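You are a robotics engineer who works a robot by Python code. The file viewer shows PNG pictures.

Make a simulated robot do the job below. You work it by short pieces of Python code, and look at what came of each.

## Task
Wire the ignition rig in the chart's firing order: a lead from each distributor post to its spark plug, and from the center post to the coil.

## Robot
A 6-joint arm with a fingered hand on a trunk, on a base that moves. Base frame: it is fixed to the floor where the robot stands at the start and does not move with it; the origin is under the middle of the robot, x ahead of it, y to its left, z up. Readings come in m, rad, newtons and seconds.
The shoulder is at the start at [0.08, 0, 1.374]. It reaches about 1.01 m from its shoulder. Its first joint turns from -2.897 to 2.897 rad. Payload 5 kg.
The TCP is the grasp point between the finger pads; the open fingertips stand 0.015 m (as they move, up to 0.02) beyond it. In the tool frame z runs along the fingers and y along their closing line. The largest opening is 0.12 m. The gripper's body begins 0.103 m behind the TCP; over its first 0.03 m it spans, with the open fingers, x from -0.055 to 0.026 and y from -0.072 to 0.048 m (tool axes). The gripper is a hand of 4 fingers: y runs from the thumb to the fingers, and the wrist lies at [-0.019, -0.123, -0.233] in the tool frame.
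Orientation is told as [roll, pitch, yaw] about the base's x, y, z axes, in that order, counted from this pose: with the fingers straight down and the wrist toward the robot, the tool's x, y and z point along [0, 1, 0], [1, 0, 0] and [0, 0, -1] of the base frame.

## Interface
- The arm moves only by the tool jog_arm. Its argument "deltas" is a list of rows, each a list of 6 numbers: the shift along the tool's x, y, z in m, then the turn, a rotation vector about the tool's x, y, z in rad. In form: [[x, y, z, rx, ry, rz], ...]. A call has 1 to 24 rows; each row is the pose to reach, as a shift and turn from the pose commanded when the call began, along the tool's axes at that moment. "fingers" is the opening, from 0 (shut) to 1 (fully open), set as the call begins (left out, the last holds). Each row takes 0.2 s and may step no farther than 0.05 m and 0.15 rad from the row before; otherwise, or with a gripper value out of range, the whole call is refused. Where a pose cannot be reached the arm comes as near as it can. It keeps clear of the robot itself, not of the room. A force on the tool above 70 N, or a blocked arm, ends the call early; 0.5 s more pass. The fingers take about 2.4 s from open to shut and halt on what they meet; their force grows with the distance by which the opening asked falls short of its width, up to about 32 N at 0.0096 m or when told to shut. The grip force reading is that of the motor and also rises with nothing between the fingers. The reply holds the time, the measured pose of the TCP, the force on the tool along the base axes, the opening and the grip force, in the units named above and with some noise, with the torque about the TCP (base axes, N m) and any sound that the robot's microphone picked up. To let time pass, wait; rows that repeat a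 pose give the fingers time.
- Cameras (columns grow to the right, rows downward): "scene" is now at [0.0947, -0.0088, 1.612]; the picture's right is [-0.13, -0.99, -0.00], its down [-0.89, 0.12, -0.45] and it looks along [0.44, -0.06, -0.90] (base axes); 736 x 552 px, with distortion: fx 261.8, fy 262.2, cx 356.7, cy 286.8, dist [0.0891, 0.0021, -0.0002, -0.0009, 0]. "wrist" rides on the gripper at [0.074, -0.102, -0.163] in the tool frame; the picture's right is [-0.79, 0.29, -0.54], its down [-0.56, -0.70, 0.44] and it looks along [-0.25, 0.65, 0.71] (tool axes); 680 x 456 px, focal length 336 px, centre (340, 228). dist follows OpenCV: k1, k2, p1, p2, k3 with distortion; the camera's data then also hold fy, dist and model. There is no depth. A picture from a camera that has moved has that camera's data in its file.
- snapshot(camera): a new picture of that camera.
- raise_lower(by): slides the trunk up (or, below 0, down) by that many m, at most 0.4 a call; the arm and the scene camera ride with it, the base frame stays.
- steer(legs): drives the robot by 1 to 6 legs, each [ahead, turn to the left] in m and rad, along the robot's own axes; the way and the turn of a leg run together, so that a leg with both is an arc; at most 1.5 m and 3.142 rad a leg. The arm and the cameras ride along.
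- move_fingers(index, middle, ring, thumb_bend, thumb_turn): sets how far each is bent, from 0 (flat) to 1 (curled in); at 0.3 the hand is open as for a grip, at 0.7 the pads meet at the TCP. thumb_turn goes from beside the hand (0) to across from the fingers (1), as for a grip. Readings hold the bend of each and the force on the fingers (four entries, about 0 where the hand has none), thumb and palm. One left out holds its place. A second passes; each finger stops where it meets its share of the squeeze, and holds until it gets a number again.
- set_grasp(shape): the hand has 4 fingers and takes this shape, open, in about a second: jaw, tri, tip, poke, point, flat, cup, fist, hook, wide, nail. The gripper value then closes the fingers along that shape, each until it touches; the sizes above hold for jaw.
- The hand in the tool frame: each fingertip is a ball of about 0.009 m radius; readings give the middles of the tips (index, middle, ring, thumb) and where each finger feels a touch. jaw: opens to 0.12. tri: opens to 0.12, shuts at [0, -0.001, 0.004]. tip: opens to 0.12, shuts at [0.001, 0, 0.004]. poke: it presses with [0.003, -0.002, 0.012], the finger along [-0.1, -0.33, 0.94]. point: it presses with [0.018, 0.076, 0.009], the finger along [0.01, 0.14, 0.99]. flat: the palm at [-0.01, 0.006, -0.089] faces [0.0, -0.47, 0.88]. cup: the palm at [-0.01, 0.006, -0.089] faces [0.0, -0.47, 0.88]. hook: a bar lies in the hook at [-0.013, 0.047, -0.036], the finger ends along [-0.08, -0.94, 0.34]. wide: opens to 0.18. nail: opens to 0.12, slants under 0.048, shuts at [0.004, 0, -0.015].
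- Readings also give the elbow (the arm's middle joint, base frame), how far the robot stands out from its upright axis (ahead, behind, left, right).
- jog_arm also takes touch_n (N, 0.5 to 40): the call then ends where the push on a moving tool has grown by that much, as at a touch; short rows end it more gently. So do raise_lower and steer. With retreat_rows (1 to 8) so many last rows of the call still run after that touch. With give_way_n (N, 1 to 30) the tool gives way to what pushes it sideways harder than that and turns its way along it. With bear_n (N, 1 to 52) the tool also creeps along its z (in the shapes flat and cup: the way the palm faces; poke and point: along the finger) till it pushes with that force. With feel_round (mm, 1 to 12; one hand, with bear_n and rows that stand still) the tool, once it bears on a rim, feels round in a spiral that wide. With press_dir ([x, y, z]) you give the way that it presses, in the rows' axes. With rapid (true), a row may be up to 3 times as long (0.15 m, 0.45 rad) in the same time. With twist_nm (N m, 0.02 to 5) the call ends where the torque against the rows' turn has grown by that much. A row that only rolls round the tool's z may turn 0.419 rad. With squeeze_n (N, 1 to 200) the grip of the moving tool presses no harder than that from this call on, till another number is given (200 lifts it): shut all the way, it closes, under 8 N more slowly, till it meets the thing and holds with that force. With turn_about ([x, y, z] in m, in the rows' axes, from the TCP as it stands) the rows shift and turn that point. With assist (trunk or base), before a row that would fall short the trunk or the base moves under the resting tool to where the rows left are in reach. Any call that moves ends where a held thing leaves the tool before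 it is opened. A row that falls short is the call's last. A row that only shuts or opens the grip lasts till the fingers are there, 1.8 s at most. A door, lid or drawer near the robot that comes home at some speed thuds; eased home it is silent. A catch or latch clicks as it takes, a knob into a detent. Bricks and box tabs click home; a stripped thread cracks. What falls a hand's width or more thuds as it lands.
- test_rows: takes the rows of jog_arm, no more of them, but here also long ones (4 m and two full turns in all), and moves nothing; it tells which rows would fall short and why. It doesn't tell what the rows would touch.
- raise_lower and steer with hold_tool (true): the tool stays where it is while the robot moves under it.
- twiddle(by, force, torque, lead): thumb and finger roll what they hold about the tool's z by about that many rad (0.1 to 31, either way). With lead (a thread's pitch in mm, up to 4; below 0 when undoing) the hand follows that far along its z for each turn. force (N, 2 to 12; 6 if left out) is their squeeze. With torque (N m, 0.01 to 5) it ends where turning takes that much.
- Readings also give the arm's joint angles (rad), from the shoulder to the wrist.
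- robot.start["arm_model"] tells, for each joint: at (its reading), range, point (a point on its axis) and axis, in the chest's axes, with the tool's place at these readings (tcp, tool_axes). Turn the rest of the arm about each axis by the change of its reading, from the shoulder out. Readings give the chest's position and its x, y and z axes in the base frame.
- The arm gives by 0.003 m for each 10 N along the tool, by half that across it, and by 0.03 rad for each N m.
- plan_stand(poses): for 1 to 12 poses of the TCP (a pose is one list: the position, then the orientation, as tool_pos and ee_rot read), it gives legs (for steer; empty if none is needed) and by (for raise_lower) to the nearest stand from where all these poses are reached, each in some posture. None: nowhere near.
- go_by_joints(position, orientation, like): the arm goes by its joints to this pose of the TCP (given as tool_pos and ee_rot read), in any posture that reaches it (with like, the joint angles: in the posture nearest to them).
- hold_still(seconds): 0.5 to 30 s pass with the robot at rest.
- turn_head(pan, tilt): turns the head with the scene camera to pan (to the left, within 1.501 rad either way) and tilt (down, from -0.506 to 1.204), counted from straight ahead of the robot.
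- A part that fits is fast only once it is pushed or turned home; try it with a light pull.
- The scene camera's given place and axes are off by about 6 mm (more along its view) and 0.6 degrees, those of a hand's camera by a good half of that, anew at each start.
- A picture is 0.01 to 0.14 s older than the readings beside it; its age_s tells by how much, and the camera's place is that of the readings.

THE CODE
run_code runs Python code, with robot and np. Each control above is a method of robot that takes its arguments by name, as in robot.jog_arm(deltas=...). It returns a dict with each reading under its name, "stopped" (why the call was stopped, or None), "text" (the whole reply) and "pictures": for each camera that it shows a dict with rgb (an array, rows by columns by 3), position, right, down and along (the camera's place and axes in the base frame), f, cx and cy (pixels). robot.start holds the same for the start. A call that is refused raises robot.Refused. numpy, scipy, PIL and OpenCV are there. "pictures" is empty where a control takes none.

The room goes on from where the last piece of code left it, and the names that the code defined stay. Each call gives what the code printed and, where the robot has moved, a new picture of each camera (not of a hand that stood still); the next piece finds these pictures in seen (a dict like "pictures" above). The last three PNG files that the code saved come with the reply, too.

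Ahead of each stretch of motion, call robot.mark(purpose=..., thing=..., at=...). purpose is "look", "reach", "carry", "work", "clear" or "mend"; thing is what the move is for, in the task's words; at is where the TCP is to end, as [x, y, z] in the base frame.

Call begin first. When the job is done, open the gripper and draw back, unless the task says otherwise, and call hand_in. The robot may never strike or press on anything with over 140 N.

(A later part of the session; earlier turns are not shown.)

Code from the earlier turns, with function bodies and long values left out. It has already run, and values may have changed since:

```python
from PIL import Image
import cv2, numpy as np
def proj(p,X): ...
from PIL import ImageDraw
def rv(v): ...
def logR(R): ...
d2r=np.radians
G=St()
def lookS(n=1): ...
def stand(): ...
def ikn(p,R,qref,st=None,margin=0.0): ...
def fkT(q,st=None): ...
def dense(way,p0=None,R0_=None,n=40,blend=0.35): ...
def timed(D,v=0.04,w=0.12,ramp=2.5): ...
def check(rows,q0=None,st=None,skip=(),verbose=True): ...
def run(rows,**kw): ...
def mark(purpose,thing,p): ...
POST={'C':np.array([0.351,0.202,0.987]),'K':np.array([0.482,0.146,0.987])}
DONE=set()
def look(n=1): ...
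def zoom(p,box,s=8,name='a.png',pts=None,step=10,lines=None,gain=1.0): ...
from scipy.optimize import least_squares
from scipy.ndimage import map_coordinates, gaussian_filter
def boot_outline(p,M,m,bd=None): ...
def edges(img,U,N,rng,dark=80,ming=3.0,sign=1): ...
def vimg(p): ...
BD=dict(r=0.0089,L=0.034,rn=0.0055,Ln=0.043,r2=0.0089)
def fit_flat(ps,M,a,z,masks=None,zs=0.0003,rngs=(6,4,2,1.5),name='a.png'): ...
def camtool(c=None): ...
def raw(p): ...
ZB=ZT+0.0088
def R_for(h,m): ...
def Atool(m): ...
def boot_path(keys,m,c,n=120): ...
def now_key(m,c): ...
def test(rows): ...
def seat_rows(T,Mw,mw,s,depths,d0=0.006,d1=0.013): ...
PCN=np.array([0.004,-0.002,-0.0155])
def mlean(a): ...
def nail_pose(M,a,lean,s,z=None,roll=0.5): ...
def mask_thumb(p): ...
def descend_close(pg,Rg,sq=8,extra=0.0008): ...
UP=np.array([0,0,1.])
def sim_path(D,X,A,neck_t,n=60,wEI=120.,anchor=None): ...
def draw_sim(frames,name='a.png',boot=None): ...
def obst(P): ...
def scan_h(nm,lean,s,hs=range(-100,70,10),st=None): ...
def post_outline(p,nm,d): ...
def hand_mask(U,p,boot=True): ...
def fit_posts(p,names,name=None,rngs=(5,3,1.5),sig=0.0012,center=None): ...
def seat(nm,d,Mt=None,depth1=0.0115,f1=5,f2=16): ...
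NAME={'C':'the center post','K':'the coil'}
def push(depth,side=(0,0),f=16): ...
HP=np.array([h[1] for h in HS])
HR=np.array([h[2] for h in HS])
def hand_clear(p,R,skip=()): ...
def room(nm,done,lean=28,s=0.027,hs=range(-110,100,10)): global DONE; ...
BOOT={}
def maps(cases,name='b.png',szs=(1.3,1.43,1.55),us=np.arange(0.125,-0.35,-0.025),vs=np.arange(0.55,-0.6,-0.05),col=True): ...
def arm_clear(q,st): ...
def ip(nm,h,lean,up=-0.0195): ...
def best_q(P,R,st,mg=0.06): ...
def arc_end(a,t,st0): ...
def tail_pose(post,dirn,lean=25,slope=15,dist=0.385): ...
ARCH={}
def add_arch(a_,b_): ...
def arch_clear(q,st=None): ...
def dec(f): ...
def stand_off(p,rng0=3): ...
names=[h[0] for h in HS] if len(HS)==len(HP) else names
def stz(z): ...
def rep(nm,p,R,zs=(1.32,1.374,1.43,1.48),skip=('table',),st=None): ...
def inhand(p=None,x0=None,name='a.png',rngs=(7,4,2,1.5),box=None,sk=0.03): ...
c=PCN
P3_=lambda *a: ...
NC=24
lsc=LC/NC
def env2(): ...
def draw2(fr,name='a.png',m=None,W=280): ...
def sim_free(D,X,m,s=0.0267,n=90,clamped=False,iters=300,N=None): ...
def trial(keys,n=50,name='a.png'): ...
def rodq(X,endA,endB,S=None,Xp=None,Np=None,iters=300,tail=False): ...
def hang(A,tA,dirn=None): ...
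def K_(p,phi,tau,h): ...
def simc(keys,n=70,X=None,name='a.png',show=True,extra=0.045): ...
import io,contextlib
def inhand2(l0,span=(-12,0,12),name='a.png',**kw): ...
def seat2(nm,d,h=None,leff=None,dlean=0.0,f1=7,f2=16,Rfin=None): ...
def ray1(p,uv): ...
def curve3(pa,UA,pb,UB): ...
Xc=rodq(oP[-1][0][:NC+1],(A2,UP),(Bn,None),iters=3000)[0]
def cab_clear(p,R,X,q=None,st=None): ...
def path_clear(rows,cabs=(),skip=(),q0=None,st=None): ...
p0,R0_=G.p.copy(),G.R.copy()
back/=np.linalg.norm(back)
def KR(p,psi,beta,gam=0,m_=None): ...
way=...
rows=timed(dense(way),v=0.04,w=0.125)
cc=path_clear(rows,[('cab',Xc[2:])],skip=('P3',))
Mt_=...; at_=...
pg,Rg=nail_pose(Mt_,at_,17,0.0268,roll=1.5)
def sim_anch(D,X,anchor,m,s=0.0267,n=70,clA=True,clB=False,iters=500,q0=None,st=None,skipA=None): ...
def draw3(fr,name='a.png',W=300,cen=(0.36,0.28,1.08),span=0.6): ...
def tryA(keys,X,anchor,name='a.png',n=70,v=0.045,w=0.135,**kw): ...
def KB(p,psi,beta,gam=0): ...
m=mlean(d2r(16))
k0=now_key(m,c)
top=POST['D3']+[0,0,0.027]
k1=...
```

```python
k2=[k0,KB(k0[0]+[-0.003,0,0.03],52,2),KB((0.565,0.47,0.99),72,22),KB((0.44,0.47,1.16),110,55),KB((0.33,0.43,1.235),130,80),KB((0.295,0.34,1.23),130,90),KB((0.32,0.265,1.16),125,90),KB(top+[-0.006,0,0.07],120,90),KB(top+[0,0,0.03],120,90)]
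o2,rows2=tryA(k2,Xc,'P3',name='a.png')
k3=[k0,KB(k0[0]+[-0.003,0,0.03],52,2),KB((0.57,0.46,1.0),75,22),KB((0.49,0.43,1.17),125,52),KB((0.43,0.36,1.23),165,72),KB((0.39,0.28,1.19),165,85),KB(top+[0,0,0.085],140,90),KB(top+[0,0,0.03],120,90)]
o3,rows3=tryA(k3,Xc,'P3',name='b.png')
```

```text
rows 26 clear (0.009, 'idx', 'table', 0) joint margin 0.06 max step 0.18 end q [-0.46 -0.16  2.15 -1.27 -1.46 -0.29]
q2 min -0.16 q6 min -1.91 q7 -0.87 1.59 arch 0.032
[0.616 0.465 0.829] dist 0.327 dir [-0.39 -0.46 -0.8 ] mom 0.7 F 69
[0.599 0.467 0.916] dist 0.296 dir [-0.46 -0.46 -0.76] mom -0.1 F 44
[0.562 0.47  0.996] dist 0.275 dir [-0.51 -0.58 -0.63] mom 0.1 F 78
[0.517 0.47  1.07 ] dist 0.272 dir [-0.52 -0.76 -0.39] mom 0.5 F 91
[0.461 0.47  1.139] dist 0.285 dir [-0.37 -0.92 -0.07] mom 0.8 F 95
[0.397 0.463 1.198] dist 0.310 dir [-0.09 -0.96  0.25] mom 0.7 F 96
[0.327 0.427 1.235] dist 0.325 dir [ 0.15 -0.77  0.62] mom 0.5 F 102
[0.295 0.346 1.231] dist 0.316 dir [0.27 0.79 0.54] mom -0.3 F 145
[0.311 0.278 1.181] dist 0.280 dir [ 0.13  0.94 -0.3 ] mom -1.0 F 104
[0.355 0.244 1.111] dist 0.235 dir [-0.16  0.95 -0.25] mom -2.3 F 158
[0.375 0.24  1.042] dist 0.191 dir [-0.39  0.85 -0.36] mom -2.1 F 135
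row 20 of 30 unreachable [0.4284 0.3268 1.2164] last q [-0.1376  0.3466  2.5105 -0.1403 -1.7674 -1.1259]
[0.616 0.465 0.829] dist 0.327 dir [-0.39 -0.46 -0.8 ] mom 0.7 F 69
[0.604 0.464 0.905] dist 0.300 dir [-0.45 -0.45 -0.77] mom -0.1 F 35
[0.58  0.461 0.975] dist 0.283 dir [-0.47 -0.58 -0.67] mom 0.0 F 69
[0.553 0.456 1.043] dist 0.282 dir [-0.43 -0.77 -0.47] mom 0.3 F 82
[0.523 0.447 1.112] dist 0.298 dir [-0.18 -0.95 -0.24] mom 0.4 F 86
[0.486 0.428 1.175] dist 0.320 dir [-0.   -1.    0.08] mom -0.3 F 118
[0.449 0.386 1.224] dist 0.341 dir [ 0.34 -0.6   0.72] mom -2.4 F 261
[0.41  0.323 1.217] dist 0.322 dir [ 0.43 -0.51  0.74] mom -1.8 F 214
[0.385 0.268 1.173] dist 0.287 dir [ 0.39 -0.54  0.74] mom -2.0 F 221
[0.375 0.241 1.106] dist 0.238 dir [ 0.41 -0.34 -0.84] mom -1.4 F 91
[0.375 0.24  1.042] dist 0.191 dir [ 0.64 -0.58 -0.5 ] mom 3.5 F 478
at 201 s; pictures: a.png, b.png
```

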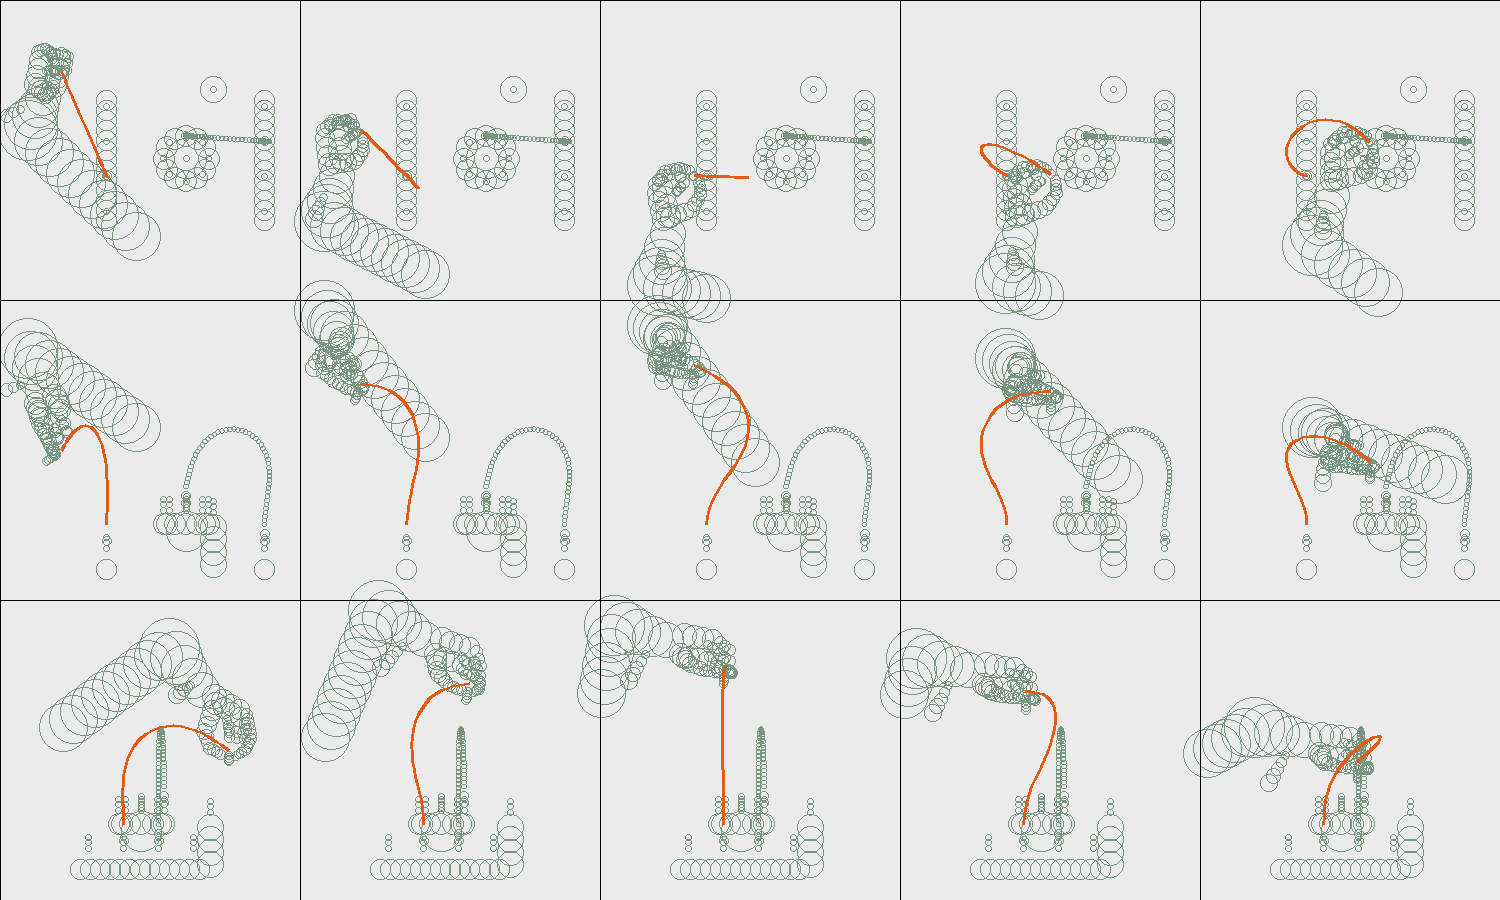

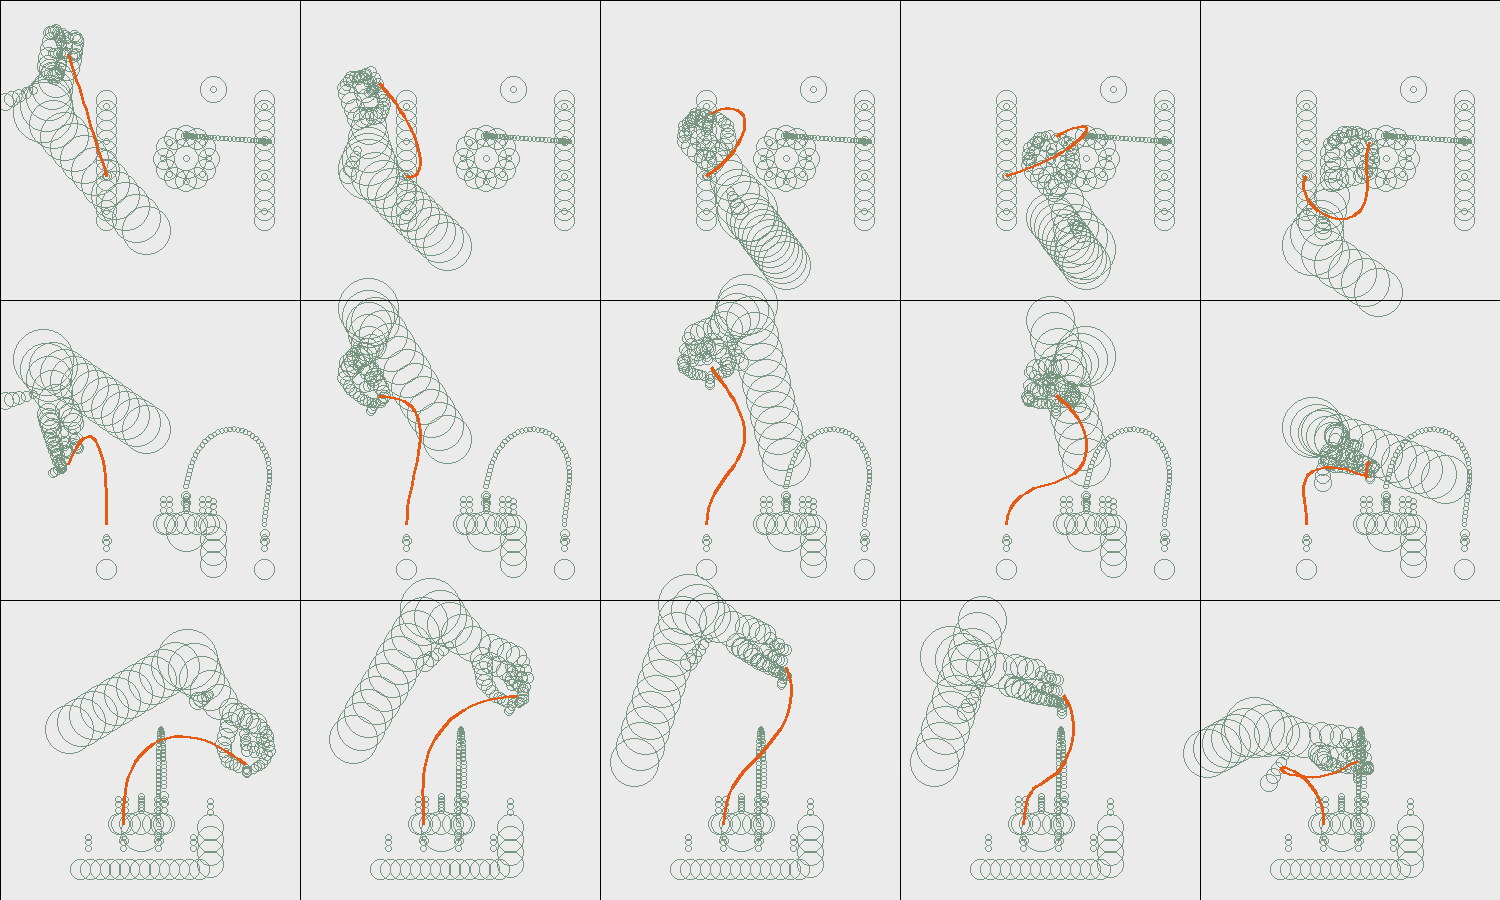

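```python
for h in (-60,-65):
    q=ikn(*ip('D3',h,16,-0.027),np.array([-0.46,-0.16,2.15,-1.27,-1.46,-0.29]),margin=-0.1); print(h,q)
k2=[k0,KB(k0[0]+[-0.003,0,0.03],52,2),KB((0.565,0.47,0.99),72,22),KB((0.44,0.475,1.155),108,55),KB((0.325,0.44,1.225),126,80),KB((0.28,0.35,1.22),127,90),KB((0.31,0.272,1.165),123,90),KB(top+[-0.015,0,0.09],119,90)]
rows=timed(boot_path(k2,m,c,n=400),v=0.045,w=0.135); cc=check(rows,skip=('table',))
mark('carry','second lead',ip('D3',-62,16,0.03)[0])
if cc and len(rows)<=24 and test(rows):
    r=run(rows,fingers=0.0,squeeze_n=30)
    look(1); inhand(); lookS(1); zoom(G.S,(280,220,480,380),6,'b.png')
```

```text
-60 [-0.4607 -0.1876  2.0069 -1.2954 -1.4086 -0.126 ]
-65 [-0.4645 -0.1367  1.9602 -1.3203 -1.4949 -0.1069]
rows 24 clear (0.066, 'ring', 'board', 0) joint margin 0.09 max step 0.18 end q [-0.5  -0.1   2.29 -1.29 -1.56 -0.47]
every row is in reach
t 206.2 p [0.3697 0.2273 1.1025] F [-0.5 -0.2  0. ] w 0.0079 grip 13.1 stop None {'touch': [[0.0087, 0.007, -0.0152], None, None, [0.0035, -0.0084, -0.0162]]}
in hand: lean 12.7 skew 8.2 s 0.0241 off 0.0004 y -0.0000 r 0.0088 sd [2.3 1.4 0.3 0.9 0.5] (32, 0.27) M [ 0.0285 -0.0081 -0.0101]
at 207 s; pictures: scene, wrist, a.png, b.png
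```

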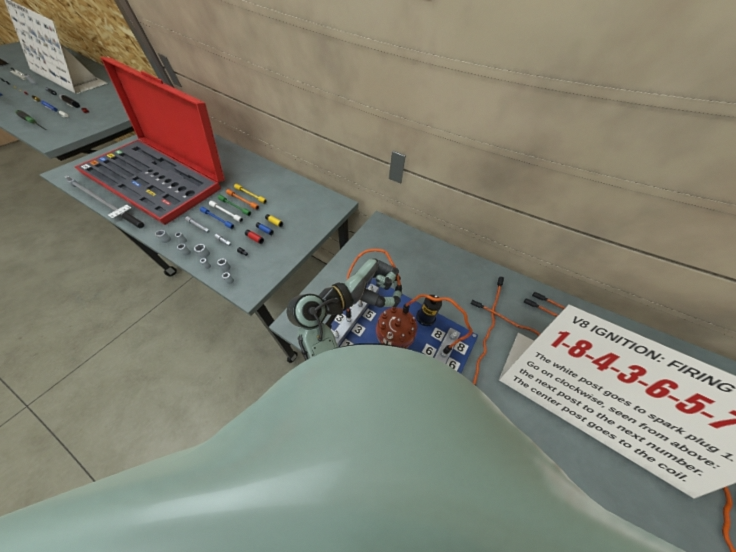

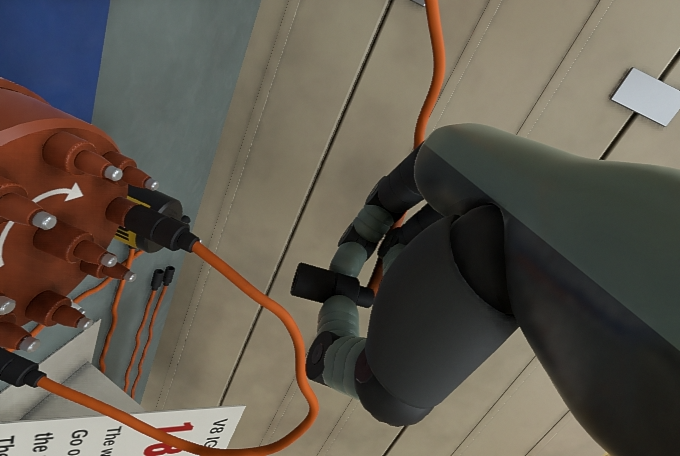

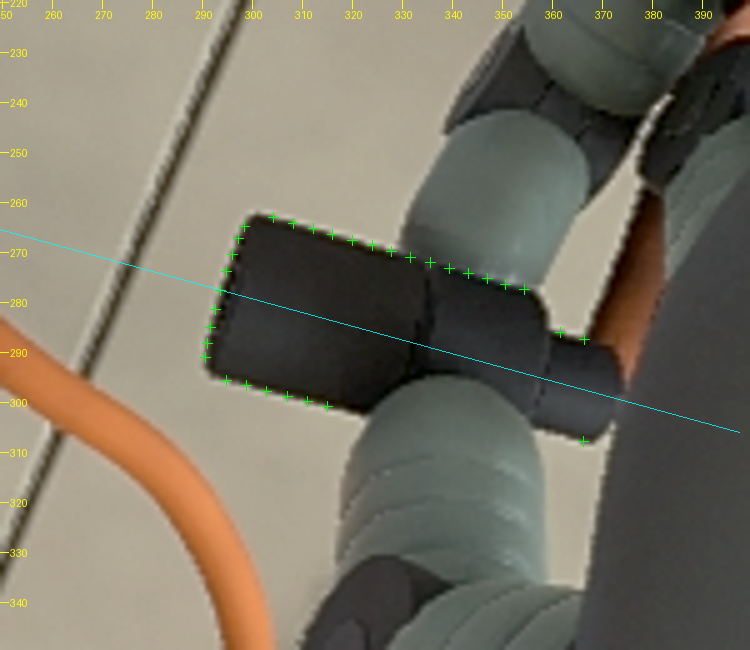

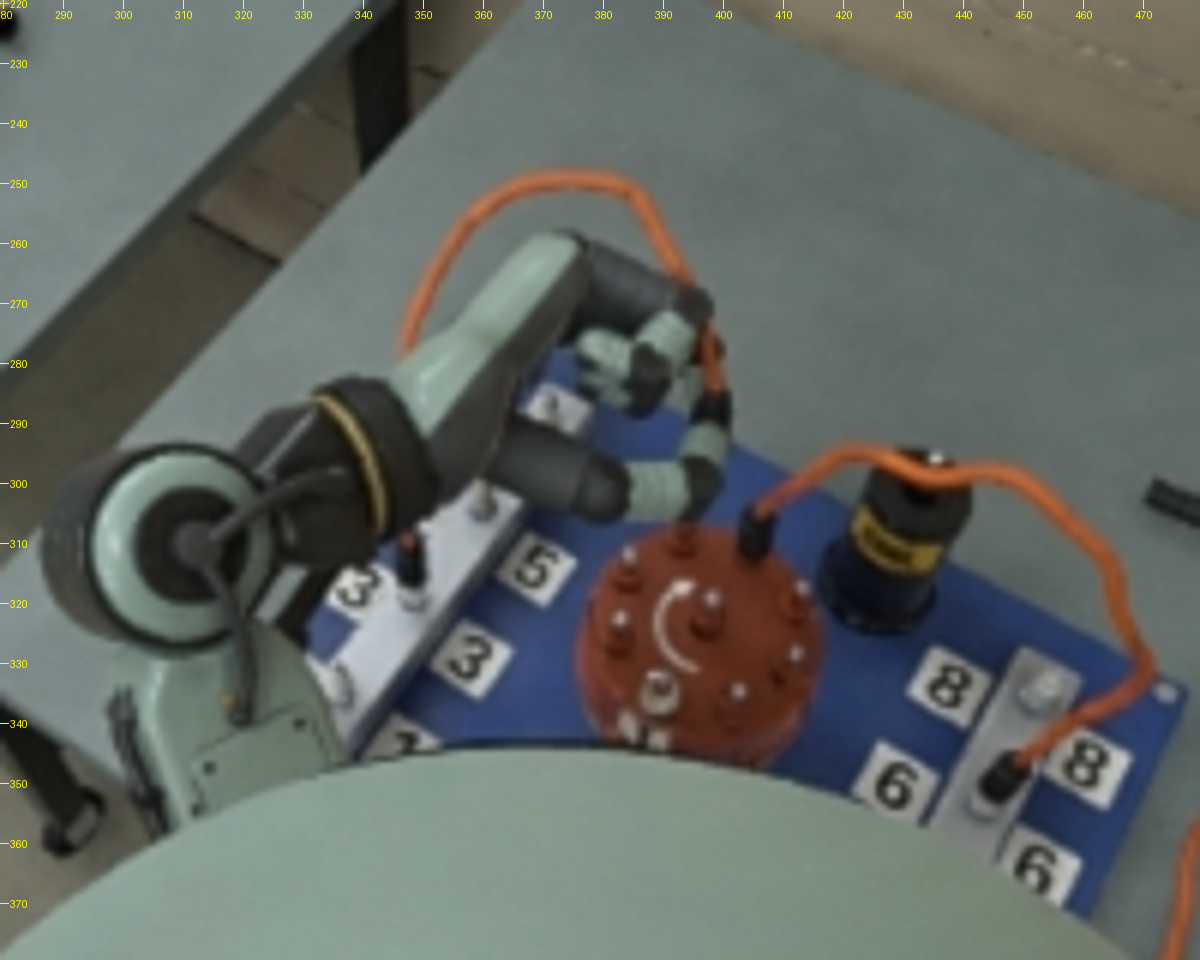

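```python
def ring_pts(ct,M,m_,s,r,an):
    c_=M-m_*s; w=ct['position']-c_; w=w-m_*(w@m_); e1=w/np.linalg.norm(w); e2=np.cross(m_,e1)
    return c_+r*(np.cos(an)[:,None]*e1+np.sin(an)[:,None]*e2)
ANG=np.radians(np.linspace(-68,68,18))
def ring_obs(ct,M,m_,s,r,mk,rng=3.5):
    img=gaussian_filter(ct['rgb'].astype(float).mean(2),0.6)
    P=ring_pts(ct,M,m_,s,r,ANG); U=proj(ct,P); N=proj(ct,P-m_*1e-4)-U; N/=np.linalg.norm(N,axis=1)[:,None]
    ts=np.arange(-rng-2.5,rng+2.51,0.25); X=U[:,None]+ts[None,:,None]*N[:,None]
    I=map_coordinates(img,[X[...,1],X[...,0]],order=3,mode='nearest')
    g=np.full(I.shape,-9.); g[:,10:-10]=(I[:,20:]+I[:,:-20])/2-I[:,10:-10]
    j=g.argmax(1); ii=np.arange(len(U)); jj=np.clip(j[:,None]+np.arange(-3,4),0,len(ts)-1); w=np.maximum(g[ii[:,None],jj],0)**3
    off=(w*ts[jj]).sum(1)/(w.sum(1)+1e-9); ok=(g[ii,j]>2.0)&(I.max(1)<75)&(np.abs(off)<rng-0.3)
    return U+off[:,None]*N,N,ok
def inhand3(l0=None,name='a.png',sk=0.08,span=(0,),y0=-0.001):
    if l0 is not None or len(span)>1: 
        with contextlib.redirect_stdout(io.StringIO()): inhand2(np.degrees(G.ih[0]) if l0 is None else l0,span,name=None)
    p=G.W; tips=p['tips']; ct=camtool(); ct['rgb']=p['rgb']; th,ti=tips[3],tips[0]
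    with contextlib.redirect_stdout(io.StringIO()): M,m_=inhand(name=None)
    mid=(ti+th)/2+np.array([0,y0,0]); s0=G.ih[2]
    def pose(x):
        mm=np.array([np.cos(x[0])*np.cos(x[1]),np.sin(x[1]),np.sin(x[0])*np.cos(x[1])]); n=np.array([-np.sin(x[0]),0,np.cos(x[0])])
        return mid+np.array([0,x[4],0])+n*x[3]+mm*x[2],mm
    x=np.r_[np.arctan2(m_[2],m_[0]),np.arcsin(m_[1]),s0,0,0,0.0088,0.0205,0.033]
    pc_=M-m_*s0-mid; x[3]=pc_@np.array([-np.sin(x[0]),0,np.cos(x[0])]); x[4]=pc_[1]
    x0=x.copy(); x0[1]=-0.06; x0[3:5]=0; sig=np.array([0.5,sk,0.006,0.003,0.0006,0.00015,0.0007,0.0007])
    tu=proj(ct,th)[0]; mk=lambda U:(np.linalg.norm(U-tu,axis=1)>25)&(U[:,0]<tu[0]+28)&~((U[:,1]>tu[1])&(U[:,0]>tu[0]-24))
    f=lambda x: boot_outline(ct,*pose(x),dict(BD,r=x[5],r2=x[5],rn=x[5]*0.61)); img=vimg(ct)
    for rng in (3.5,2.5,2):
        U,N=f(x); E,ok=edges(img,U,N,min(rng,2),80); ok&=mk(U)
        RO=[ring_obs(ct,*pose(x),x[6+k],x[5],mk,rng) for k in range(2)]
        def res(y):
            o=[((f(y)[0]-E)*N).sum(1)[ok]/0.4]
            for k,(Er,Nr,okr) in enumerate(RO): o.append(((proj(ct,ring_pts(ct,*pose(y),y[6+k],y[5],ANG))-Er)*Nr).sum(1)[okr]/0.35)
            return np.concatenate(o+[(y-x0)/sig])
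        s=least_squares(res,x,loss='soft_l1',x_scale=sig); x=s.x
    sd=np.sqrt(np.diag(np.linalg.inv(s.jac.T@s.jac))); M,m_=pose(x)
    G.bM,G.bm=M,m_; G.ih=np.r_[x[0],0,x[2],x[3],0,x[5]]
    print('in hand: lean %.1f m_y %.1f s %.4f off %.4f y %.4f r %.4f rings %.4f %.4f'%(np.degrees(x[0]),np.degrees(x[1]),*x[2:]),'sd',np.degrees(sd[:2]).round(1),'n',ok.sum(),[int(r_[2].sum()) for r_ in RO],'rms %.2f'%(np.sqrt((s.fun[:-8]**2).mean())*0.4),'M',M.round(4))
    if name:
        zoom(ct,(270,240,390,330),7,name,pts=np.concatenate([E[ok]]+[r_[0][r_[2]] for r_ in RO]),lines=[proj(ct,ring_pts(ct,M,m_,s_,x[5],np.linspace(-1.5,1.5,20))) for s_ in (0,x[6],x[7])],gain=1.8)
    return M,m_
look(4); print(G.tips[[0,3]])
inhand3(); 
keep=(G.W,G.bM,G.bm,G.ih)
```

```text
[[ 0.0108  0.0115 -0.0146]
 [ 0.0011 -0.016  -0.0167]]
in hand: lean 16.9 m_y -9.6 s 0.0243 off -0.0001 y -0.0002 r 0.0088 rings 0.0205 0.0343 sd [1.4 0.8] n 32 [13, 7] rms 0.43 M [ 0.0289 -0.0075 -0.0088]
at 207 s; pictures: a.png
```

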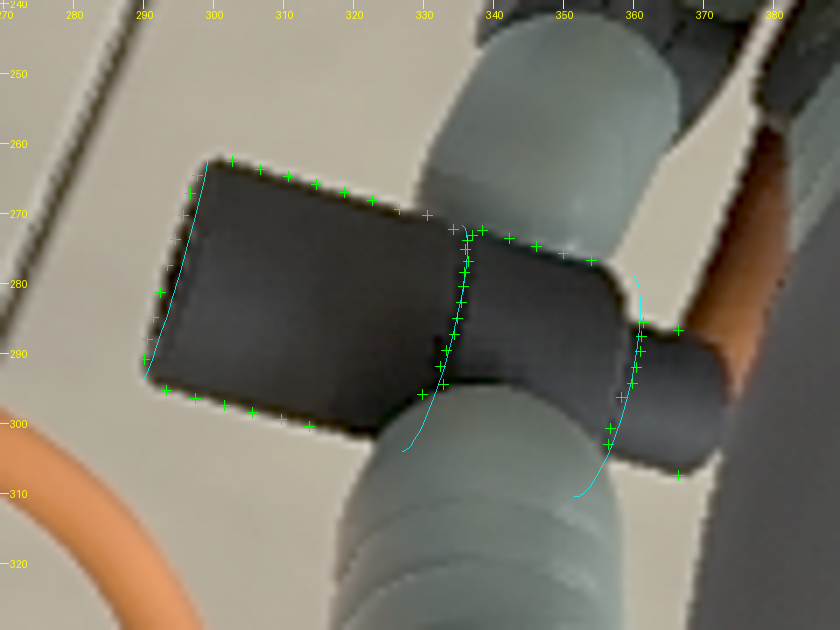

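```python
def hand_now():
    P=HP.copy(); dI=G.tips[0]-HP[0]; dT=G.tips[3]-HP[10]
    for i in range(10): P[i]+=dI*max(0,1-i/9)
    for i in range(10): P[10+i]+=dT*max(0,1-i/9)
    return P
def hclear(p,R,skip=(),P0=None):
    P=p+(hand_now() if P0 is None else P0)@R.T; o=[]
    for k,d in obst(P).items():
        if k in skip: continue
        d=d-HR; i=d.argmin(); o.append((round(float(d[i]),4),names[i],k))
    return sorted(o)[:2]
def Rfor2(h,m_,my=None,lean=None):
    l=np.arctan2(m_[2],m_[0]) if lean is None else d2r(lean); y=np.arcsin(m_[1]) if my is None else d2r(my)
    return R_for(d2r(h),np.array([np.cos(l)*np.cos(y),np.sin(y),np.sin(l)*np.cos(y)]))
def seated(nm,R,extra=0.002):
    pc_=G.bM-G.bm*G.ih[2]; return POST[nm]+[0,0,G.ih[2]-0.0195-extra]-R@pc_,R
for my in (-9.6,-5,0):
    for ln in (17,23):
        print(my,ln,[(h,hclear(*seated('D3',Rfor2(h,G.bm,my,ln)),skip=('D3',))[0]) for h in (-55,-60,-65,-70,-75)])
```

```text
-9.6 17 [(-55, (-0.0025, 'thumb', 'D1')), (-60, (0.0002, 'thumb', 'D1')), (-65, (0.0006, 'thumb', 'D2')), (-70, (-0.001, 'thumb', 'D2')), (-75, (-0.0033, 'thumb', 'D2'))]
-9.6 23 [(-55, (0.0005, 'thumb', 'D1')), (-60, (0.0026, 'thumb', 'D1')), (-65, (0.002, 'thumb', 'D2')), (-70, (0.0, 'thumb', 'D2')), (-75, (-0.0024, 'thumb', 'D2'))]
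-5 17 [(-55, (0.0004, 'thumb', 'D1')), (-60, (0.0024, 'thumb', 'D1')), (-65, (0.0026, 'thumb', 'D2')), (-70, (0.0011, 'thumb', 'D2')), (-75, (-0.0009, 'thumb', 'D2'))]
-5 23 [(-55, (0.0036, 'thumb', 'D1')), (-60, (0.0051, 'thumb', 'D1')), (-65, (0.0044, 'thumb', 'D2')), (-70, (0.0025, 'thumb', 'D2')), (-75, (0.0003, 'thumb', 'D2'))]
0 17 [(-55, (0.0038, 'thumb', 'D1')), (-60, (0.0053, 'thumb', 'D1')), (-65, (0.005, 'thumb', 'D2')), (-70, (0.0036, 'thumb', 'D2')), (-75, (0.0018, 'thumb', 'D2'))]
0 23 [(-55, (0.0073, 'thumb', 'D1')), (-60, (0.0083, 'thumb', 'D1')), (-65, (0.0071, 'thumb', 'D2')), (-70, (0.0052, 'thumb', 'D2')), (-75, (0.0032, 'thumb', 'D2'))]
at 207 s; pictures: none, as the robot has not moved
```

```python
_i3=inhand3
_ro=ring_obs
def ring_obs(ct,M,m_,s,r,mk,rng=3.5):
    E,N,ok=_ro(ct,M,m_,s,r,mk,rng)
    return E,N,ok&(s<0.027)
Rf=Rfor2(-62,G.bm,-4,20)
ph=POST['D3']+[0,0,0.022]-Rf@G.bM
rows=timed(dense([(ph+[0,0,0.025],Rf),(ph,Rf)]),v=0.02,w=0.08,ramp=2); check(rows)
if test(rows):
    r=run(rows); look(3); inhand3(); dP=fit_posts(raw(G.W),['D3','D2','D1','C','D5','D6','D7','D0'],'b.png')
    print('mouth-post',G.p+G.R@G.bM-POST['D3']-dP,G.R@G.bm,G.tips[[0,3]])
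```

```text
rows 6 clear (0.022, 'thumb', 'D4', 5) joint margin 0.08 max step 0.08 end q [-0.44 -0.14  2.12 -1.27 -1.48 -0.18]
every row is in reach
t 208.2 p [0.3863 0.2277 1.0286] F [-0.8 -0.   1. ] w 0.0076 grip 13.4 stop None {'touch': [[0.0052, 0.0075, -0.0132], None, None, [0.0031, -0.0091, -0.0161]]}
in hand: lean 15.9 m_y -10.3 s 0.0269 off -0.0009 y 0.0000 r 0.0088 rings 0.0204 0.0330 sd [1.7 1. ] n 33 [12, 0] rms 0.46 M [ 0.0289 -0.0077 -0.0092]
posts shift [-1.   2.7 -0.3] sd [0.2 0.2 0.2] n 118 med res 0.65
mouth-post [ 0.     -0.0025  0.0206] [-0.1291  0.0089 -0.9916] [[ 0.0059  0.0129 -0.0145]
 [ 0.0006 -0.0168 -0.0167]]
at 208 s; pictures: scene, wrist, a.png, b.png
```

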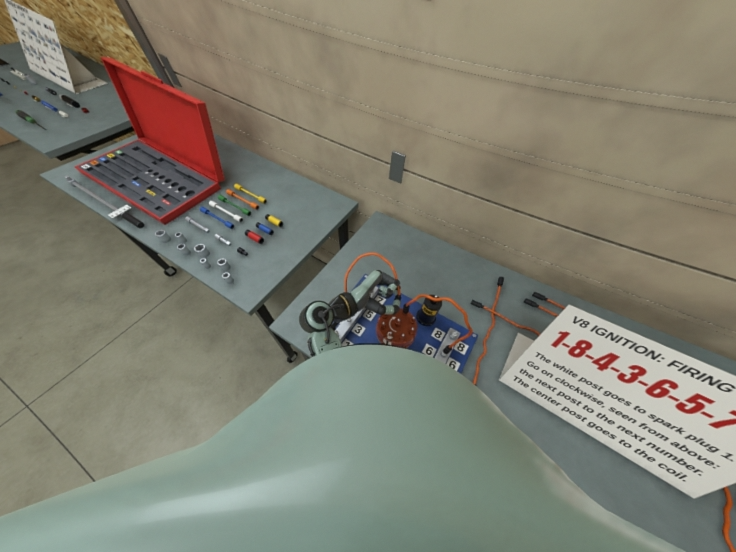

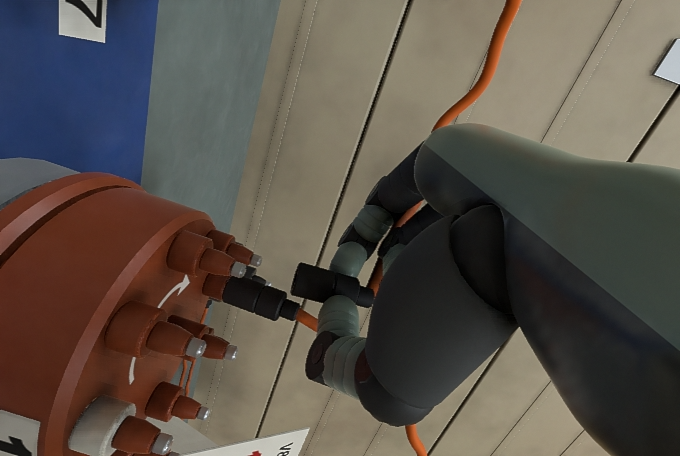

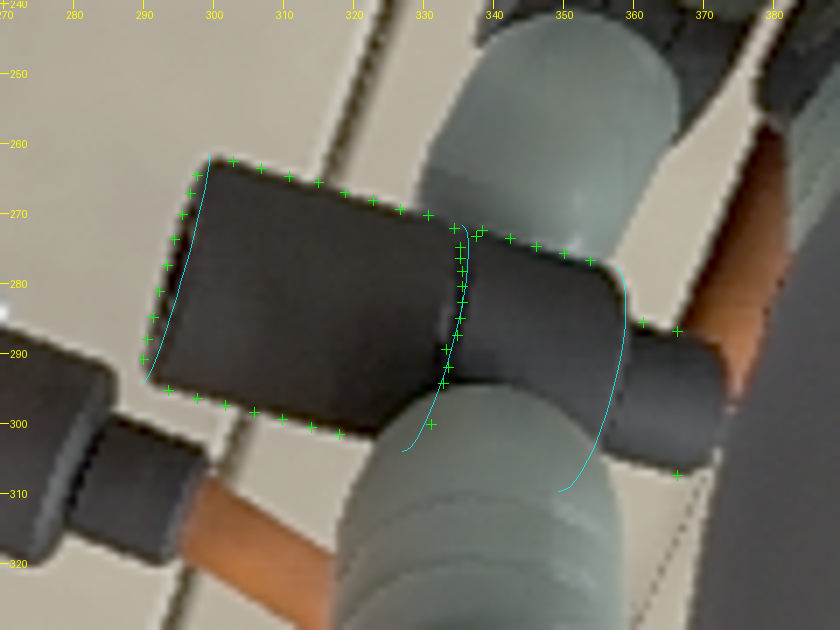

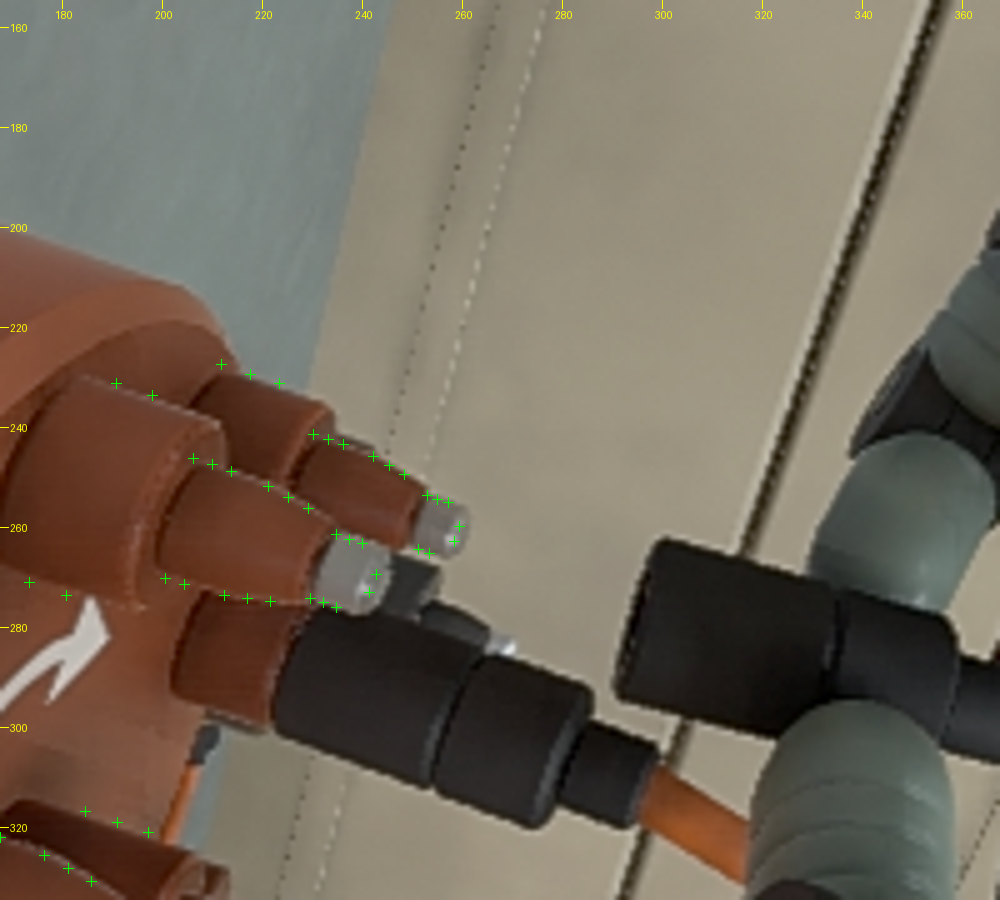

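```python
def seat3(nm,d,Rfin=None,dlean=0.0,f1=7,f2=17,over=0.0085):
    M,m_=G.bM.copy(),G.bm.copy(); s=G.ih[2]
    if dlean:
        Q=rv(np.array([0,-d2r(dlean),0])); pc_=M-m_*s; m_=Q@m_; M=pc_+m_*s
    if Rfin is None: Rfin=G.R.copy()
    T=POST[nm]+d; p0,R0=G.p.copy(),G.R.copy(); Mw0=p0+R0@M; mw=Rfin@m_
    tilt=np.degrees(np.arccos(-mw[2])); ang=np.linalg.norm(logR(R0.T@Rfin))
    print('mouth-post',(Mw0-T).round(4),'tilt %.1f turn %.1f'%(tilt,np.degrees(ang)))
    mark('work','lead onto '+NAME[nm],T-Rfin@M-[0,0,0.02])
    M1=T+[0,0,0.007]; n=max(2,int(np.ceil(max(np.linalg.norm(M1-Mw0)/0.005,ang/0.05)))); rows=[]
    for k in range(1,n+1):
        t=k/n; tl=min(1,t*1.35); R=R0@rv(logR(R0.T@Rfin)*tl)
        Mw=np.r_[(Mw0+(M1-Mw0)*tl)[:2],Mw0[2]+(M1[2]-Mw0[2])*t]; rows.append((Mw-R@M,R))
    dep=[-0.0035,0.0,0.003]+([0.006,0.009,0.012] if tilt<10 else [0.006,0.008,0.010,0.0115,0.013])
    p1=rows[-1][0]
    for x in seat_rows(T,M1,mw,s,dep,d0=0.005,d1=dep[-1]): rows.append((p1+x,Rfin))
    r=run(rows,touch_n=f1)
    got=(G.p+G.R@(M-m_*s))-(T+[0,0,s]); print('pinch rel',got.round(4),'F',G.F.round(1))
    if r['stopped'] and got[2]>-0.007: return False
    p1=G.p.copy(); R1=G.R.copy(); rest=0.0195-(dep[-1] if not r['stopped'] else -got[2])
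    if r['stopped']: p1[:2]-=0.6*got[:2]
    r=run([(p1-[0,0,k],R1) for k in np.arange(0.002,rest+over,0.0018)],touch_n=f2)
    got=(G.p+G.R@(M-m_*s))-(T+[0,0,s]); print('pinch rel',got.round(4),r.get('heard'),r['finger forces'])
    return 'snap' in str(r.get('heard'))
ok=seat3('D3',dP); print(ok)
look(1); zoom(G.W,(220,200,420,380),5,'a.png',gain=1.4)
```

```text
mouth-post [ 0.     -0.0025  0.0206] tilt 7.4 turn 0.0
t 211.1 p [0.3849 0.2304 0.9974] F [-1.3 -1.1 -2.7] w 0.0071 grip 30.5 stop stopped in row 9: the force on the tool changed by as much as was asked; the commanded pose now lies on the row's line, as far along as the tool got {'touch': [[0.0037, 0.0072, -0.0146], None, None, [0.0025, -0.009, -0.0159]]}
pinch rel [ 0.0007  0.0009 -0.0121] F [-1.3 -1.1 -2.7]
t 212.9 p [0.385  0.2314 0.9895] F [ 1.6 -0.9 16.1] w 0.0075 grip 30.2 stop None {'touch': [[0.0039, 0.008, -0.0141], None, None, [0.0009, -0.0086, -0.0158]], 'heard': 'snap'}
pinch rel [ 0.0008  0.0019 -0.02  ] snap [29.6, 0.0, 0.1, 0.0, 29.2, 0.1]
True
at 213 s; pictures: scene, wrist, a.png
```

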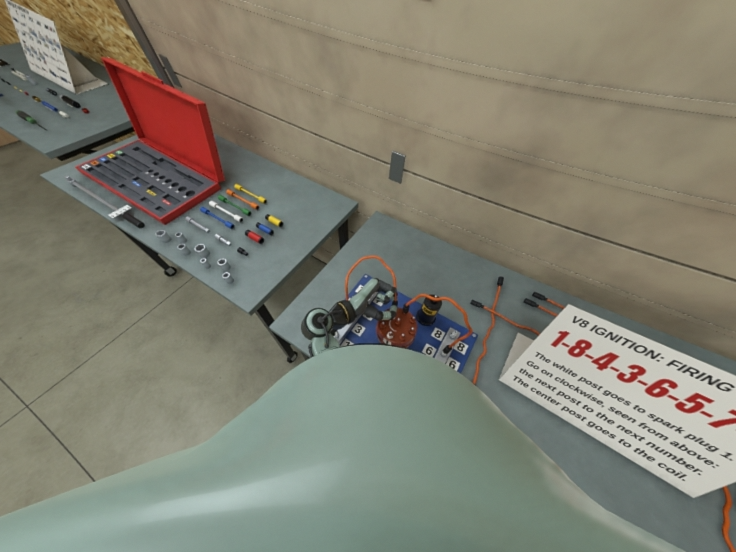

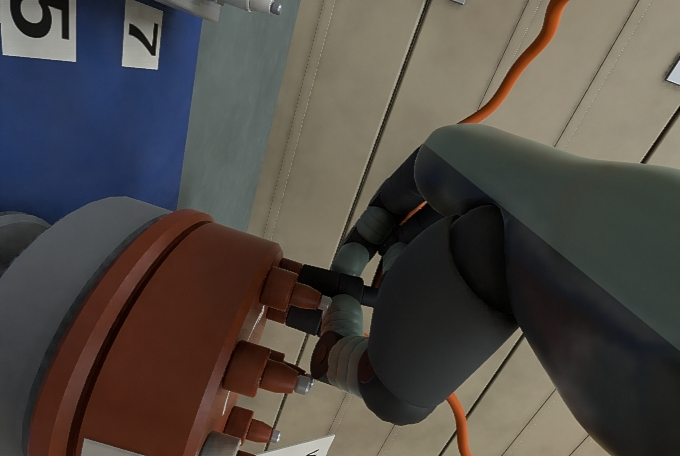

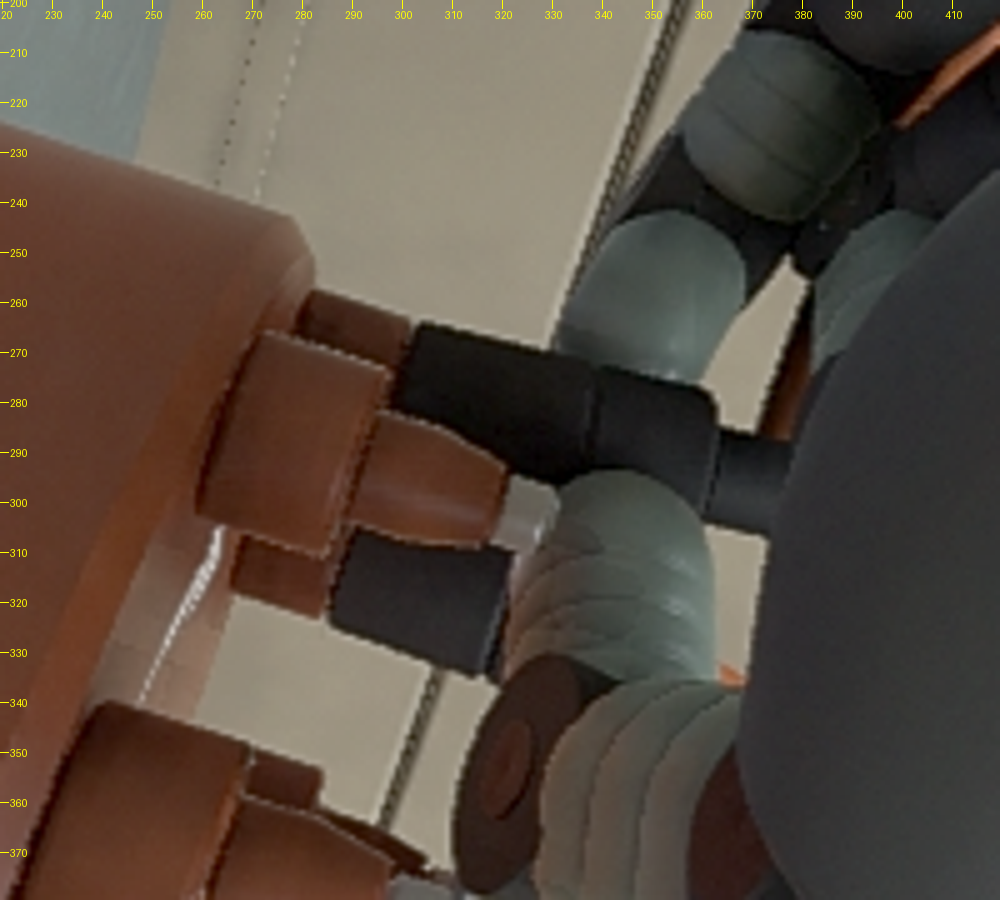

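```python
DONE.add('D3')
def add_arch2(cl,ba):
    A=POST[cl]+[0,0,0.023]; B=POST[ba]+[0,0,0.023]; t=np.linspace(0,1,NC+1)[:,None]
    X=(1-t)**3*A+3*t*(1-t)**2*(A+[0,0,0.25])+3*t*t*(1-t)*(B+[0,0,0.2])+t**3*B
    ARCH[cl+ba]=rodq(X,(A,UP),(B,None),iters=3000)[0]; return ARCH[cl+ba]
print(add_arch2('P3','D3')[::4].round(3))
def ev(p,R,st,skip=('table',)):
    q=best_q(p,R,st,0.03)
    if q is None: return '-'
    return 'q2 %.2f q3 %.2f q6 %.2f arm %.3f ar %s'%(q[1],q[2],q[4],arm_clear(q,st),list(arch_clear(q,st).values()))
P_={'L4':nail_pose(BOOT['L4'][0],d2r(93),5,0.0265),'L2':nail_pose(*BOOT['L2'],-25,0.0265),'L1':nail_pose(*BOOT['L1'],-25,0.0265),'L5f':nail_pose(*BOOT['L5f'],20,0.0265),'P5-70':ip('P5',-70,10),'P5-80':ip('P5',-80,10),'P7-70':ip('P7',-70,10),
    'tail5':nail_pose(np.array([0.70,0.47,ZB]),d2r(55),17,0.0265),'tail7':nail_pose(np.array([0.765,0.44,ZB]),d2r(55),17,0.0265)}
for a_ in (0,0.09,0.13):
    stF=arc_end(a_,0,stand()); print('drive',a_,np.round(stF,3))
    for k,(p,R) in P_.items():
        print('  ',k,[(z,ev(p,R,(*stF,z))) for z in (1.43,1.5,1.55)])
print(room('D5',DONE,lean=17))
```

```text
[[0.308 0.366 0.931]
 [0.303 0.375 0.996]
 [0.302 0.378 1.061]
 [0.318 0.348 1.114]
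 [0.347 0.293 1.118]
 [0.367 0.255 1.071]
 [0.375 0.24  1.008]]
drive 0 [-0.076  0.071  0.497]
   L4 [(1.43, 'q2 0.40 q3 1.21 q6 -1.03 arm 0.024 ar [-0.008, 0.181]'), (1.5, 'q2 0.45 q3 0.93 q6 -0.81 arm 0.024 ar [-0.002, 0.19]'), (1.55, 'q2 0.54 q3 0.61 q6 -0.60 arm 0.024 ar [0.015, 0.203]')]
   L2 [(1.43, '-'), (1.5, '-'), (1.55, '-')]
   L1 [(1.43, '-'), (1.5, '-'), (1.55, '-')]
   L5f [(1.43, '-'), (1.5, '-'), (1.55, '-')]
   P5-70 [(1.43, 'q2 0.21 q3 1.29 q6 -1.68 arm 0.044 ar [0.17, 0.012]'), (1.5, 'q2 0.27 q3 0.99 q6 -1.64 arm 0.058 ar [0.17, 0.012]'), (1.55, 'q2 0.38 q3 0.64 q6 -1.60 arm 0.069 ar [0.17, 0.012]')]
   P5-80 [(1.43, 'q2 0.32 q3 1.13 q6 -1.82 arm 0.049 ar [0.172, 0.019]'), (1.5, 'q2 0.41 q3 0.76 q6 -1.76 arm 0.074 ar [0.172, 0.019]'), (1.55, '-')]
   P7-70 [(1.43, 'q2 0.30 q3 1.15 q6 -1.55 arm 0.025 ar [0.17, 0.063]'), (1.5, 'q2 0.39 q3 0.80 q6 -1.51 arm 0.054 ar [0.17, 0.061]'), (1.55, '-')]
   tail5 [(1.43, '-'), (1.5, '-'), (1.55, '-')]
   tail7 [(1.43, '-'), (1.5, '-'), (1.55, '-')]
drive 0.09 [0.003 0.114 0.497]
   L4 [(1.43, 'q2 0.24 q3 1.45 q6 -1.15 arm 0.024 ar [-0.027, 0.149]'), (1.5, 'q2 0.26 q3 1.22 q6 -0.95 arm 0.024 ar [-0.025, 0.157]'), (1.55, 'q2 0.30 q3 1.00 q6 -0.80 arm 0.024 ar [-0.016, 0.167]')]
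   L2 [(1.43, 'q2 0.57 q3 0.90 q6 -0.74 arm 0.020 ar [-0.033, 0.138]'), (1.5, 'q2 0.73 q3 0.39 q6 -0.40 arm 0.017 ar [0.041, 0.19]'), (1.55, '-')]
   L1 [(1.43, 'q2 0.83 q3 0.42 q6 -0.53 arm 0.022 ar [0.017, 0.178]'), (1.5, '-'), (1.55, '-')]
   L5f [(1.43, 'q2 0.60 q3 0.83 q6 -1.05 arm 0.015 ar [-0.033, 0.078]'), (1.5, '-'), (1.55, '-')]
   P5-70 [(1.43, 'q2 0.03 q3 1.52 q6 -1.82 arm 0.029 ar [0.17, 0.012]'), (1.5, 'q2 0.07 q3 1.25 q6 -1.78 arm 0.048 ar [0.17, 0.012]'), (1.55, 'q2 0.14 q3 1.00 q6 -1.75 arm 0.059 ar [0.17, 0.012]')]
   P5-80 [(1.43, 'q2 0.12 q3 1.40 q6 -1.95 arm 0.030 ar [0.172, 0.019]'), (1.5, 'q2 0.18 q3 1.12 q6 -1.90 arm 0.056 ar [0.172, 0.019]'), (1.55, 'q2 0.26 q3 0.83 q6 -1.84 arm 0.077 ar [0.172, 0.019]')]
   P7-70 [(1.43, 'q2 0.10 q3 1.44 q6 -1.66 arm 0.014 ar [0.17, 0.053]'), (1.5, 'q2 0.15 q3 1.16 q6 -1.63 arm 0.038 ar [0.17, 0.05]'), (1.55, 'q2 0.22 q3 0.89 q6 -1.60 arm 0.058 ar [0.17, 0.051]')]
   tail5 [(1.43, 'q2 0.45 q3 1.10 q6 -1.09 arm 0.001 ar [0.079, 0.011]'), (1.5, 'q2 0.51 q3 0.77 q6 -0.87 arm 0.059 ar [0.1, -0.026]'), (1.55, '-')]
   tail7 [(1.43, 'q2 0.59 q3 0.85 q6 -0.95 arm 0.019 ar [0.057, -0.04]'), (1.5, '-'), (1.55, '-')]
drive 0.13 [0.039 0.133 0.497]
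   L4 [(1.43, 'q2 0.18 q3 1.54 q6 -1.20 arm 0.024 ar [-0.032, 0.132]'), (1.5, 'q2 0.19 q3 1.31 q6 -1.00 arm 0.024 ar [-0.034, 0.138]'), (1.55, 'q2 0.23 q3 1.11 q6 -0.85 arm 0.024 ar [-0.028, 0.147]')]
   L2 [(1.43, 'q2 0.49 q3 1.05 q6 -0.79 arm 0.022 ar [-0.04, 0.116]'), (1.5, 'q2 0.56 q3 0.70 q6 -0.53 arm 0.021 ar [-0.003, 0.148]'), (1.55, '-')]
   L1 [(1.43, 'q2 0.66 q3 0.74 q6 -0.67 arm 0.026 ar [-0.034, 0.138]'), (1.5, '-'), (1.55, '-')]
   L5f [(1.43, 'q2 0.48 q3 1.03 q6 -1.09 arm -0.006 ar [-0.014, 0.059]'), (1.5, 'q2 0.57 q3 0.66 q6 -0.87 arm 0.044 ar [-0.013, 0.094]'), (1.55, '-')]
   P5-70 [(1.43, 'q2 -0.04 q3 1.59 q6 -1.90 arm 0.022 ar [0.17, 0.012]'), (1.5, 'q2 0.00 q3 1.34 q6 -1.86 arm 0.042 ar [0.17, 0.012]'), (1.55, 'q2 0.06 q3 1.10 q6 -1.82 arm 0.057 ar [0.17, 0.012]')]
   P5-80 [(1.43, '-'), (1.5, 'q2 0.10 q3 1.22 q6 -1.97 arm 0.051 ar [0.172, 0.019]'), (1.55, 'q2 0.17 q3 0.97 q6 -1.91 arm 0.070 ar [0.172, 0.019]')]
   P7-70 [(1.43, 'q2 0.01 q3 1.53 q6 -1.72 arm 0.011 ar [0.17, 0.047]'), (1.5, 'q2 0.06 q3 1.27 q6 -1.69 arm 0.035 ar [0.17, 0.044]'), (1.55, 'q2 0.12 q3 1.03 q6 -1.66 arm 0.055 ar [0.17, 0.045]')]
   tail5 [(1.43, 'q2 0.33 q3 1.28 q6 -1.15 arm -0.012 ar [0.075, 0.021]'), (1.5, 'q2 0.37 q3 1.01 q6 -0.95 arm 0.040 ar [0.089, -0.023]'), (1.55, 'q2 0.45 q3 0.72 q6 -0.79 arm 0.059 ar [0.114, -0.006]')]
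   tail7 [(1.43, 'q2 0.45 q3 1.09 q6 -1.03 arm -0.013 ar [0.049, -0.02]'), (1.5, 'q2 0.52 q3 0.76 q6 -0.81 arm 0.065 ar [0.078, -0.021]'), (1.55, '-')]
{-110: -0.0136, -100: -0.0076, -90: -0.0062, -80: -0.0095, -70: -0.0087, -60: -0.0118, -50: -0.0147, -40: -0.0178, -30: -0.0123, -20: -0.0064, -10: -0.0021, 0: -0.004, 10: -0.0074, 20: -0.0081, 30: -0.0026, 40: 0.0014, 50: 0.0009, 60: 0.0034, 70: 0.0008, 80: -0.0023, 90: -0.0038}
at 213 s; pictures: none, as the robot has not moved
```

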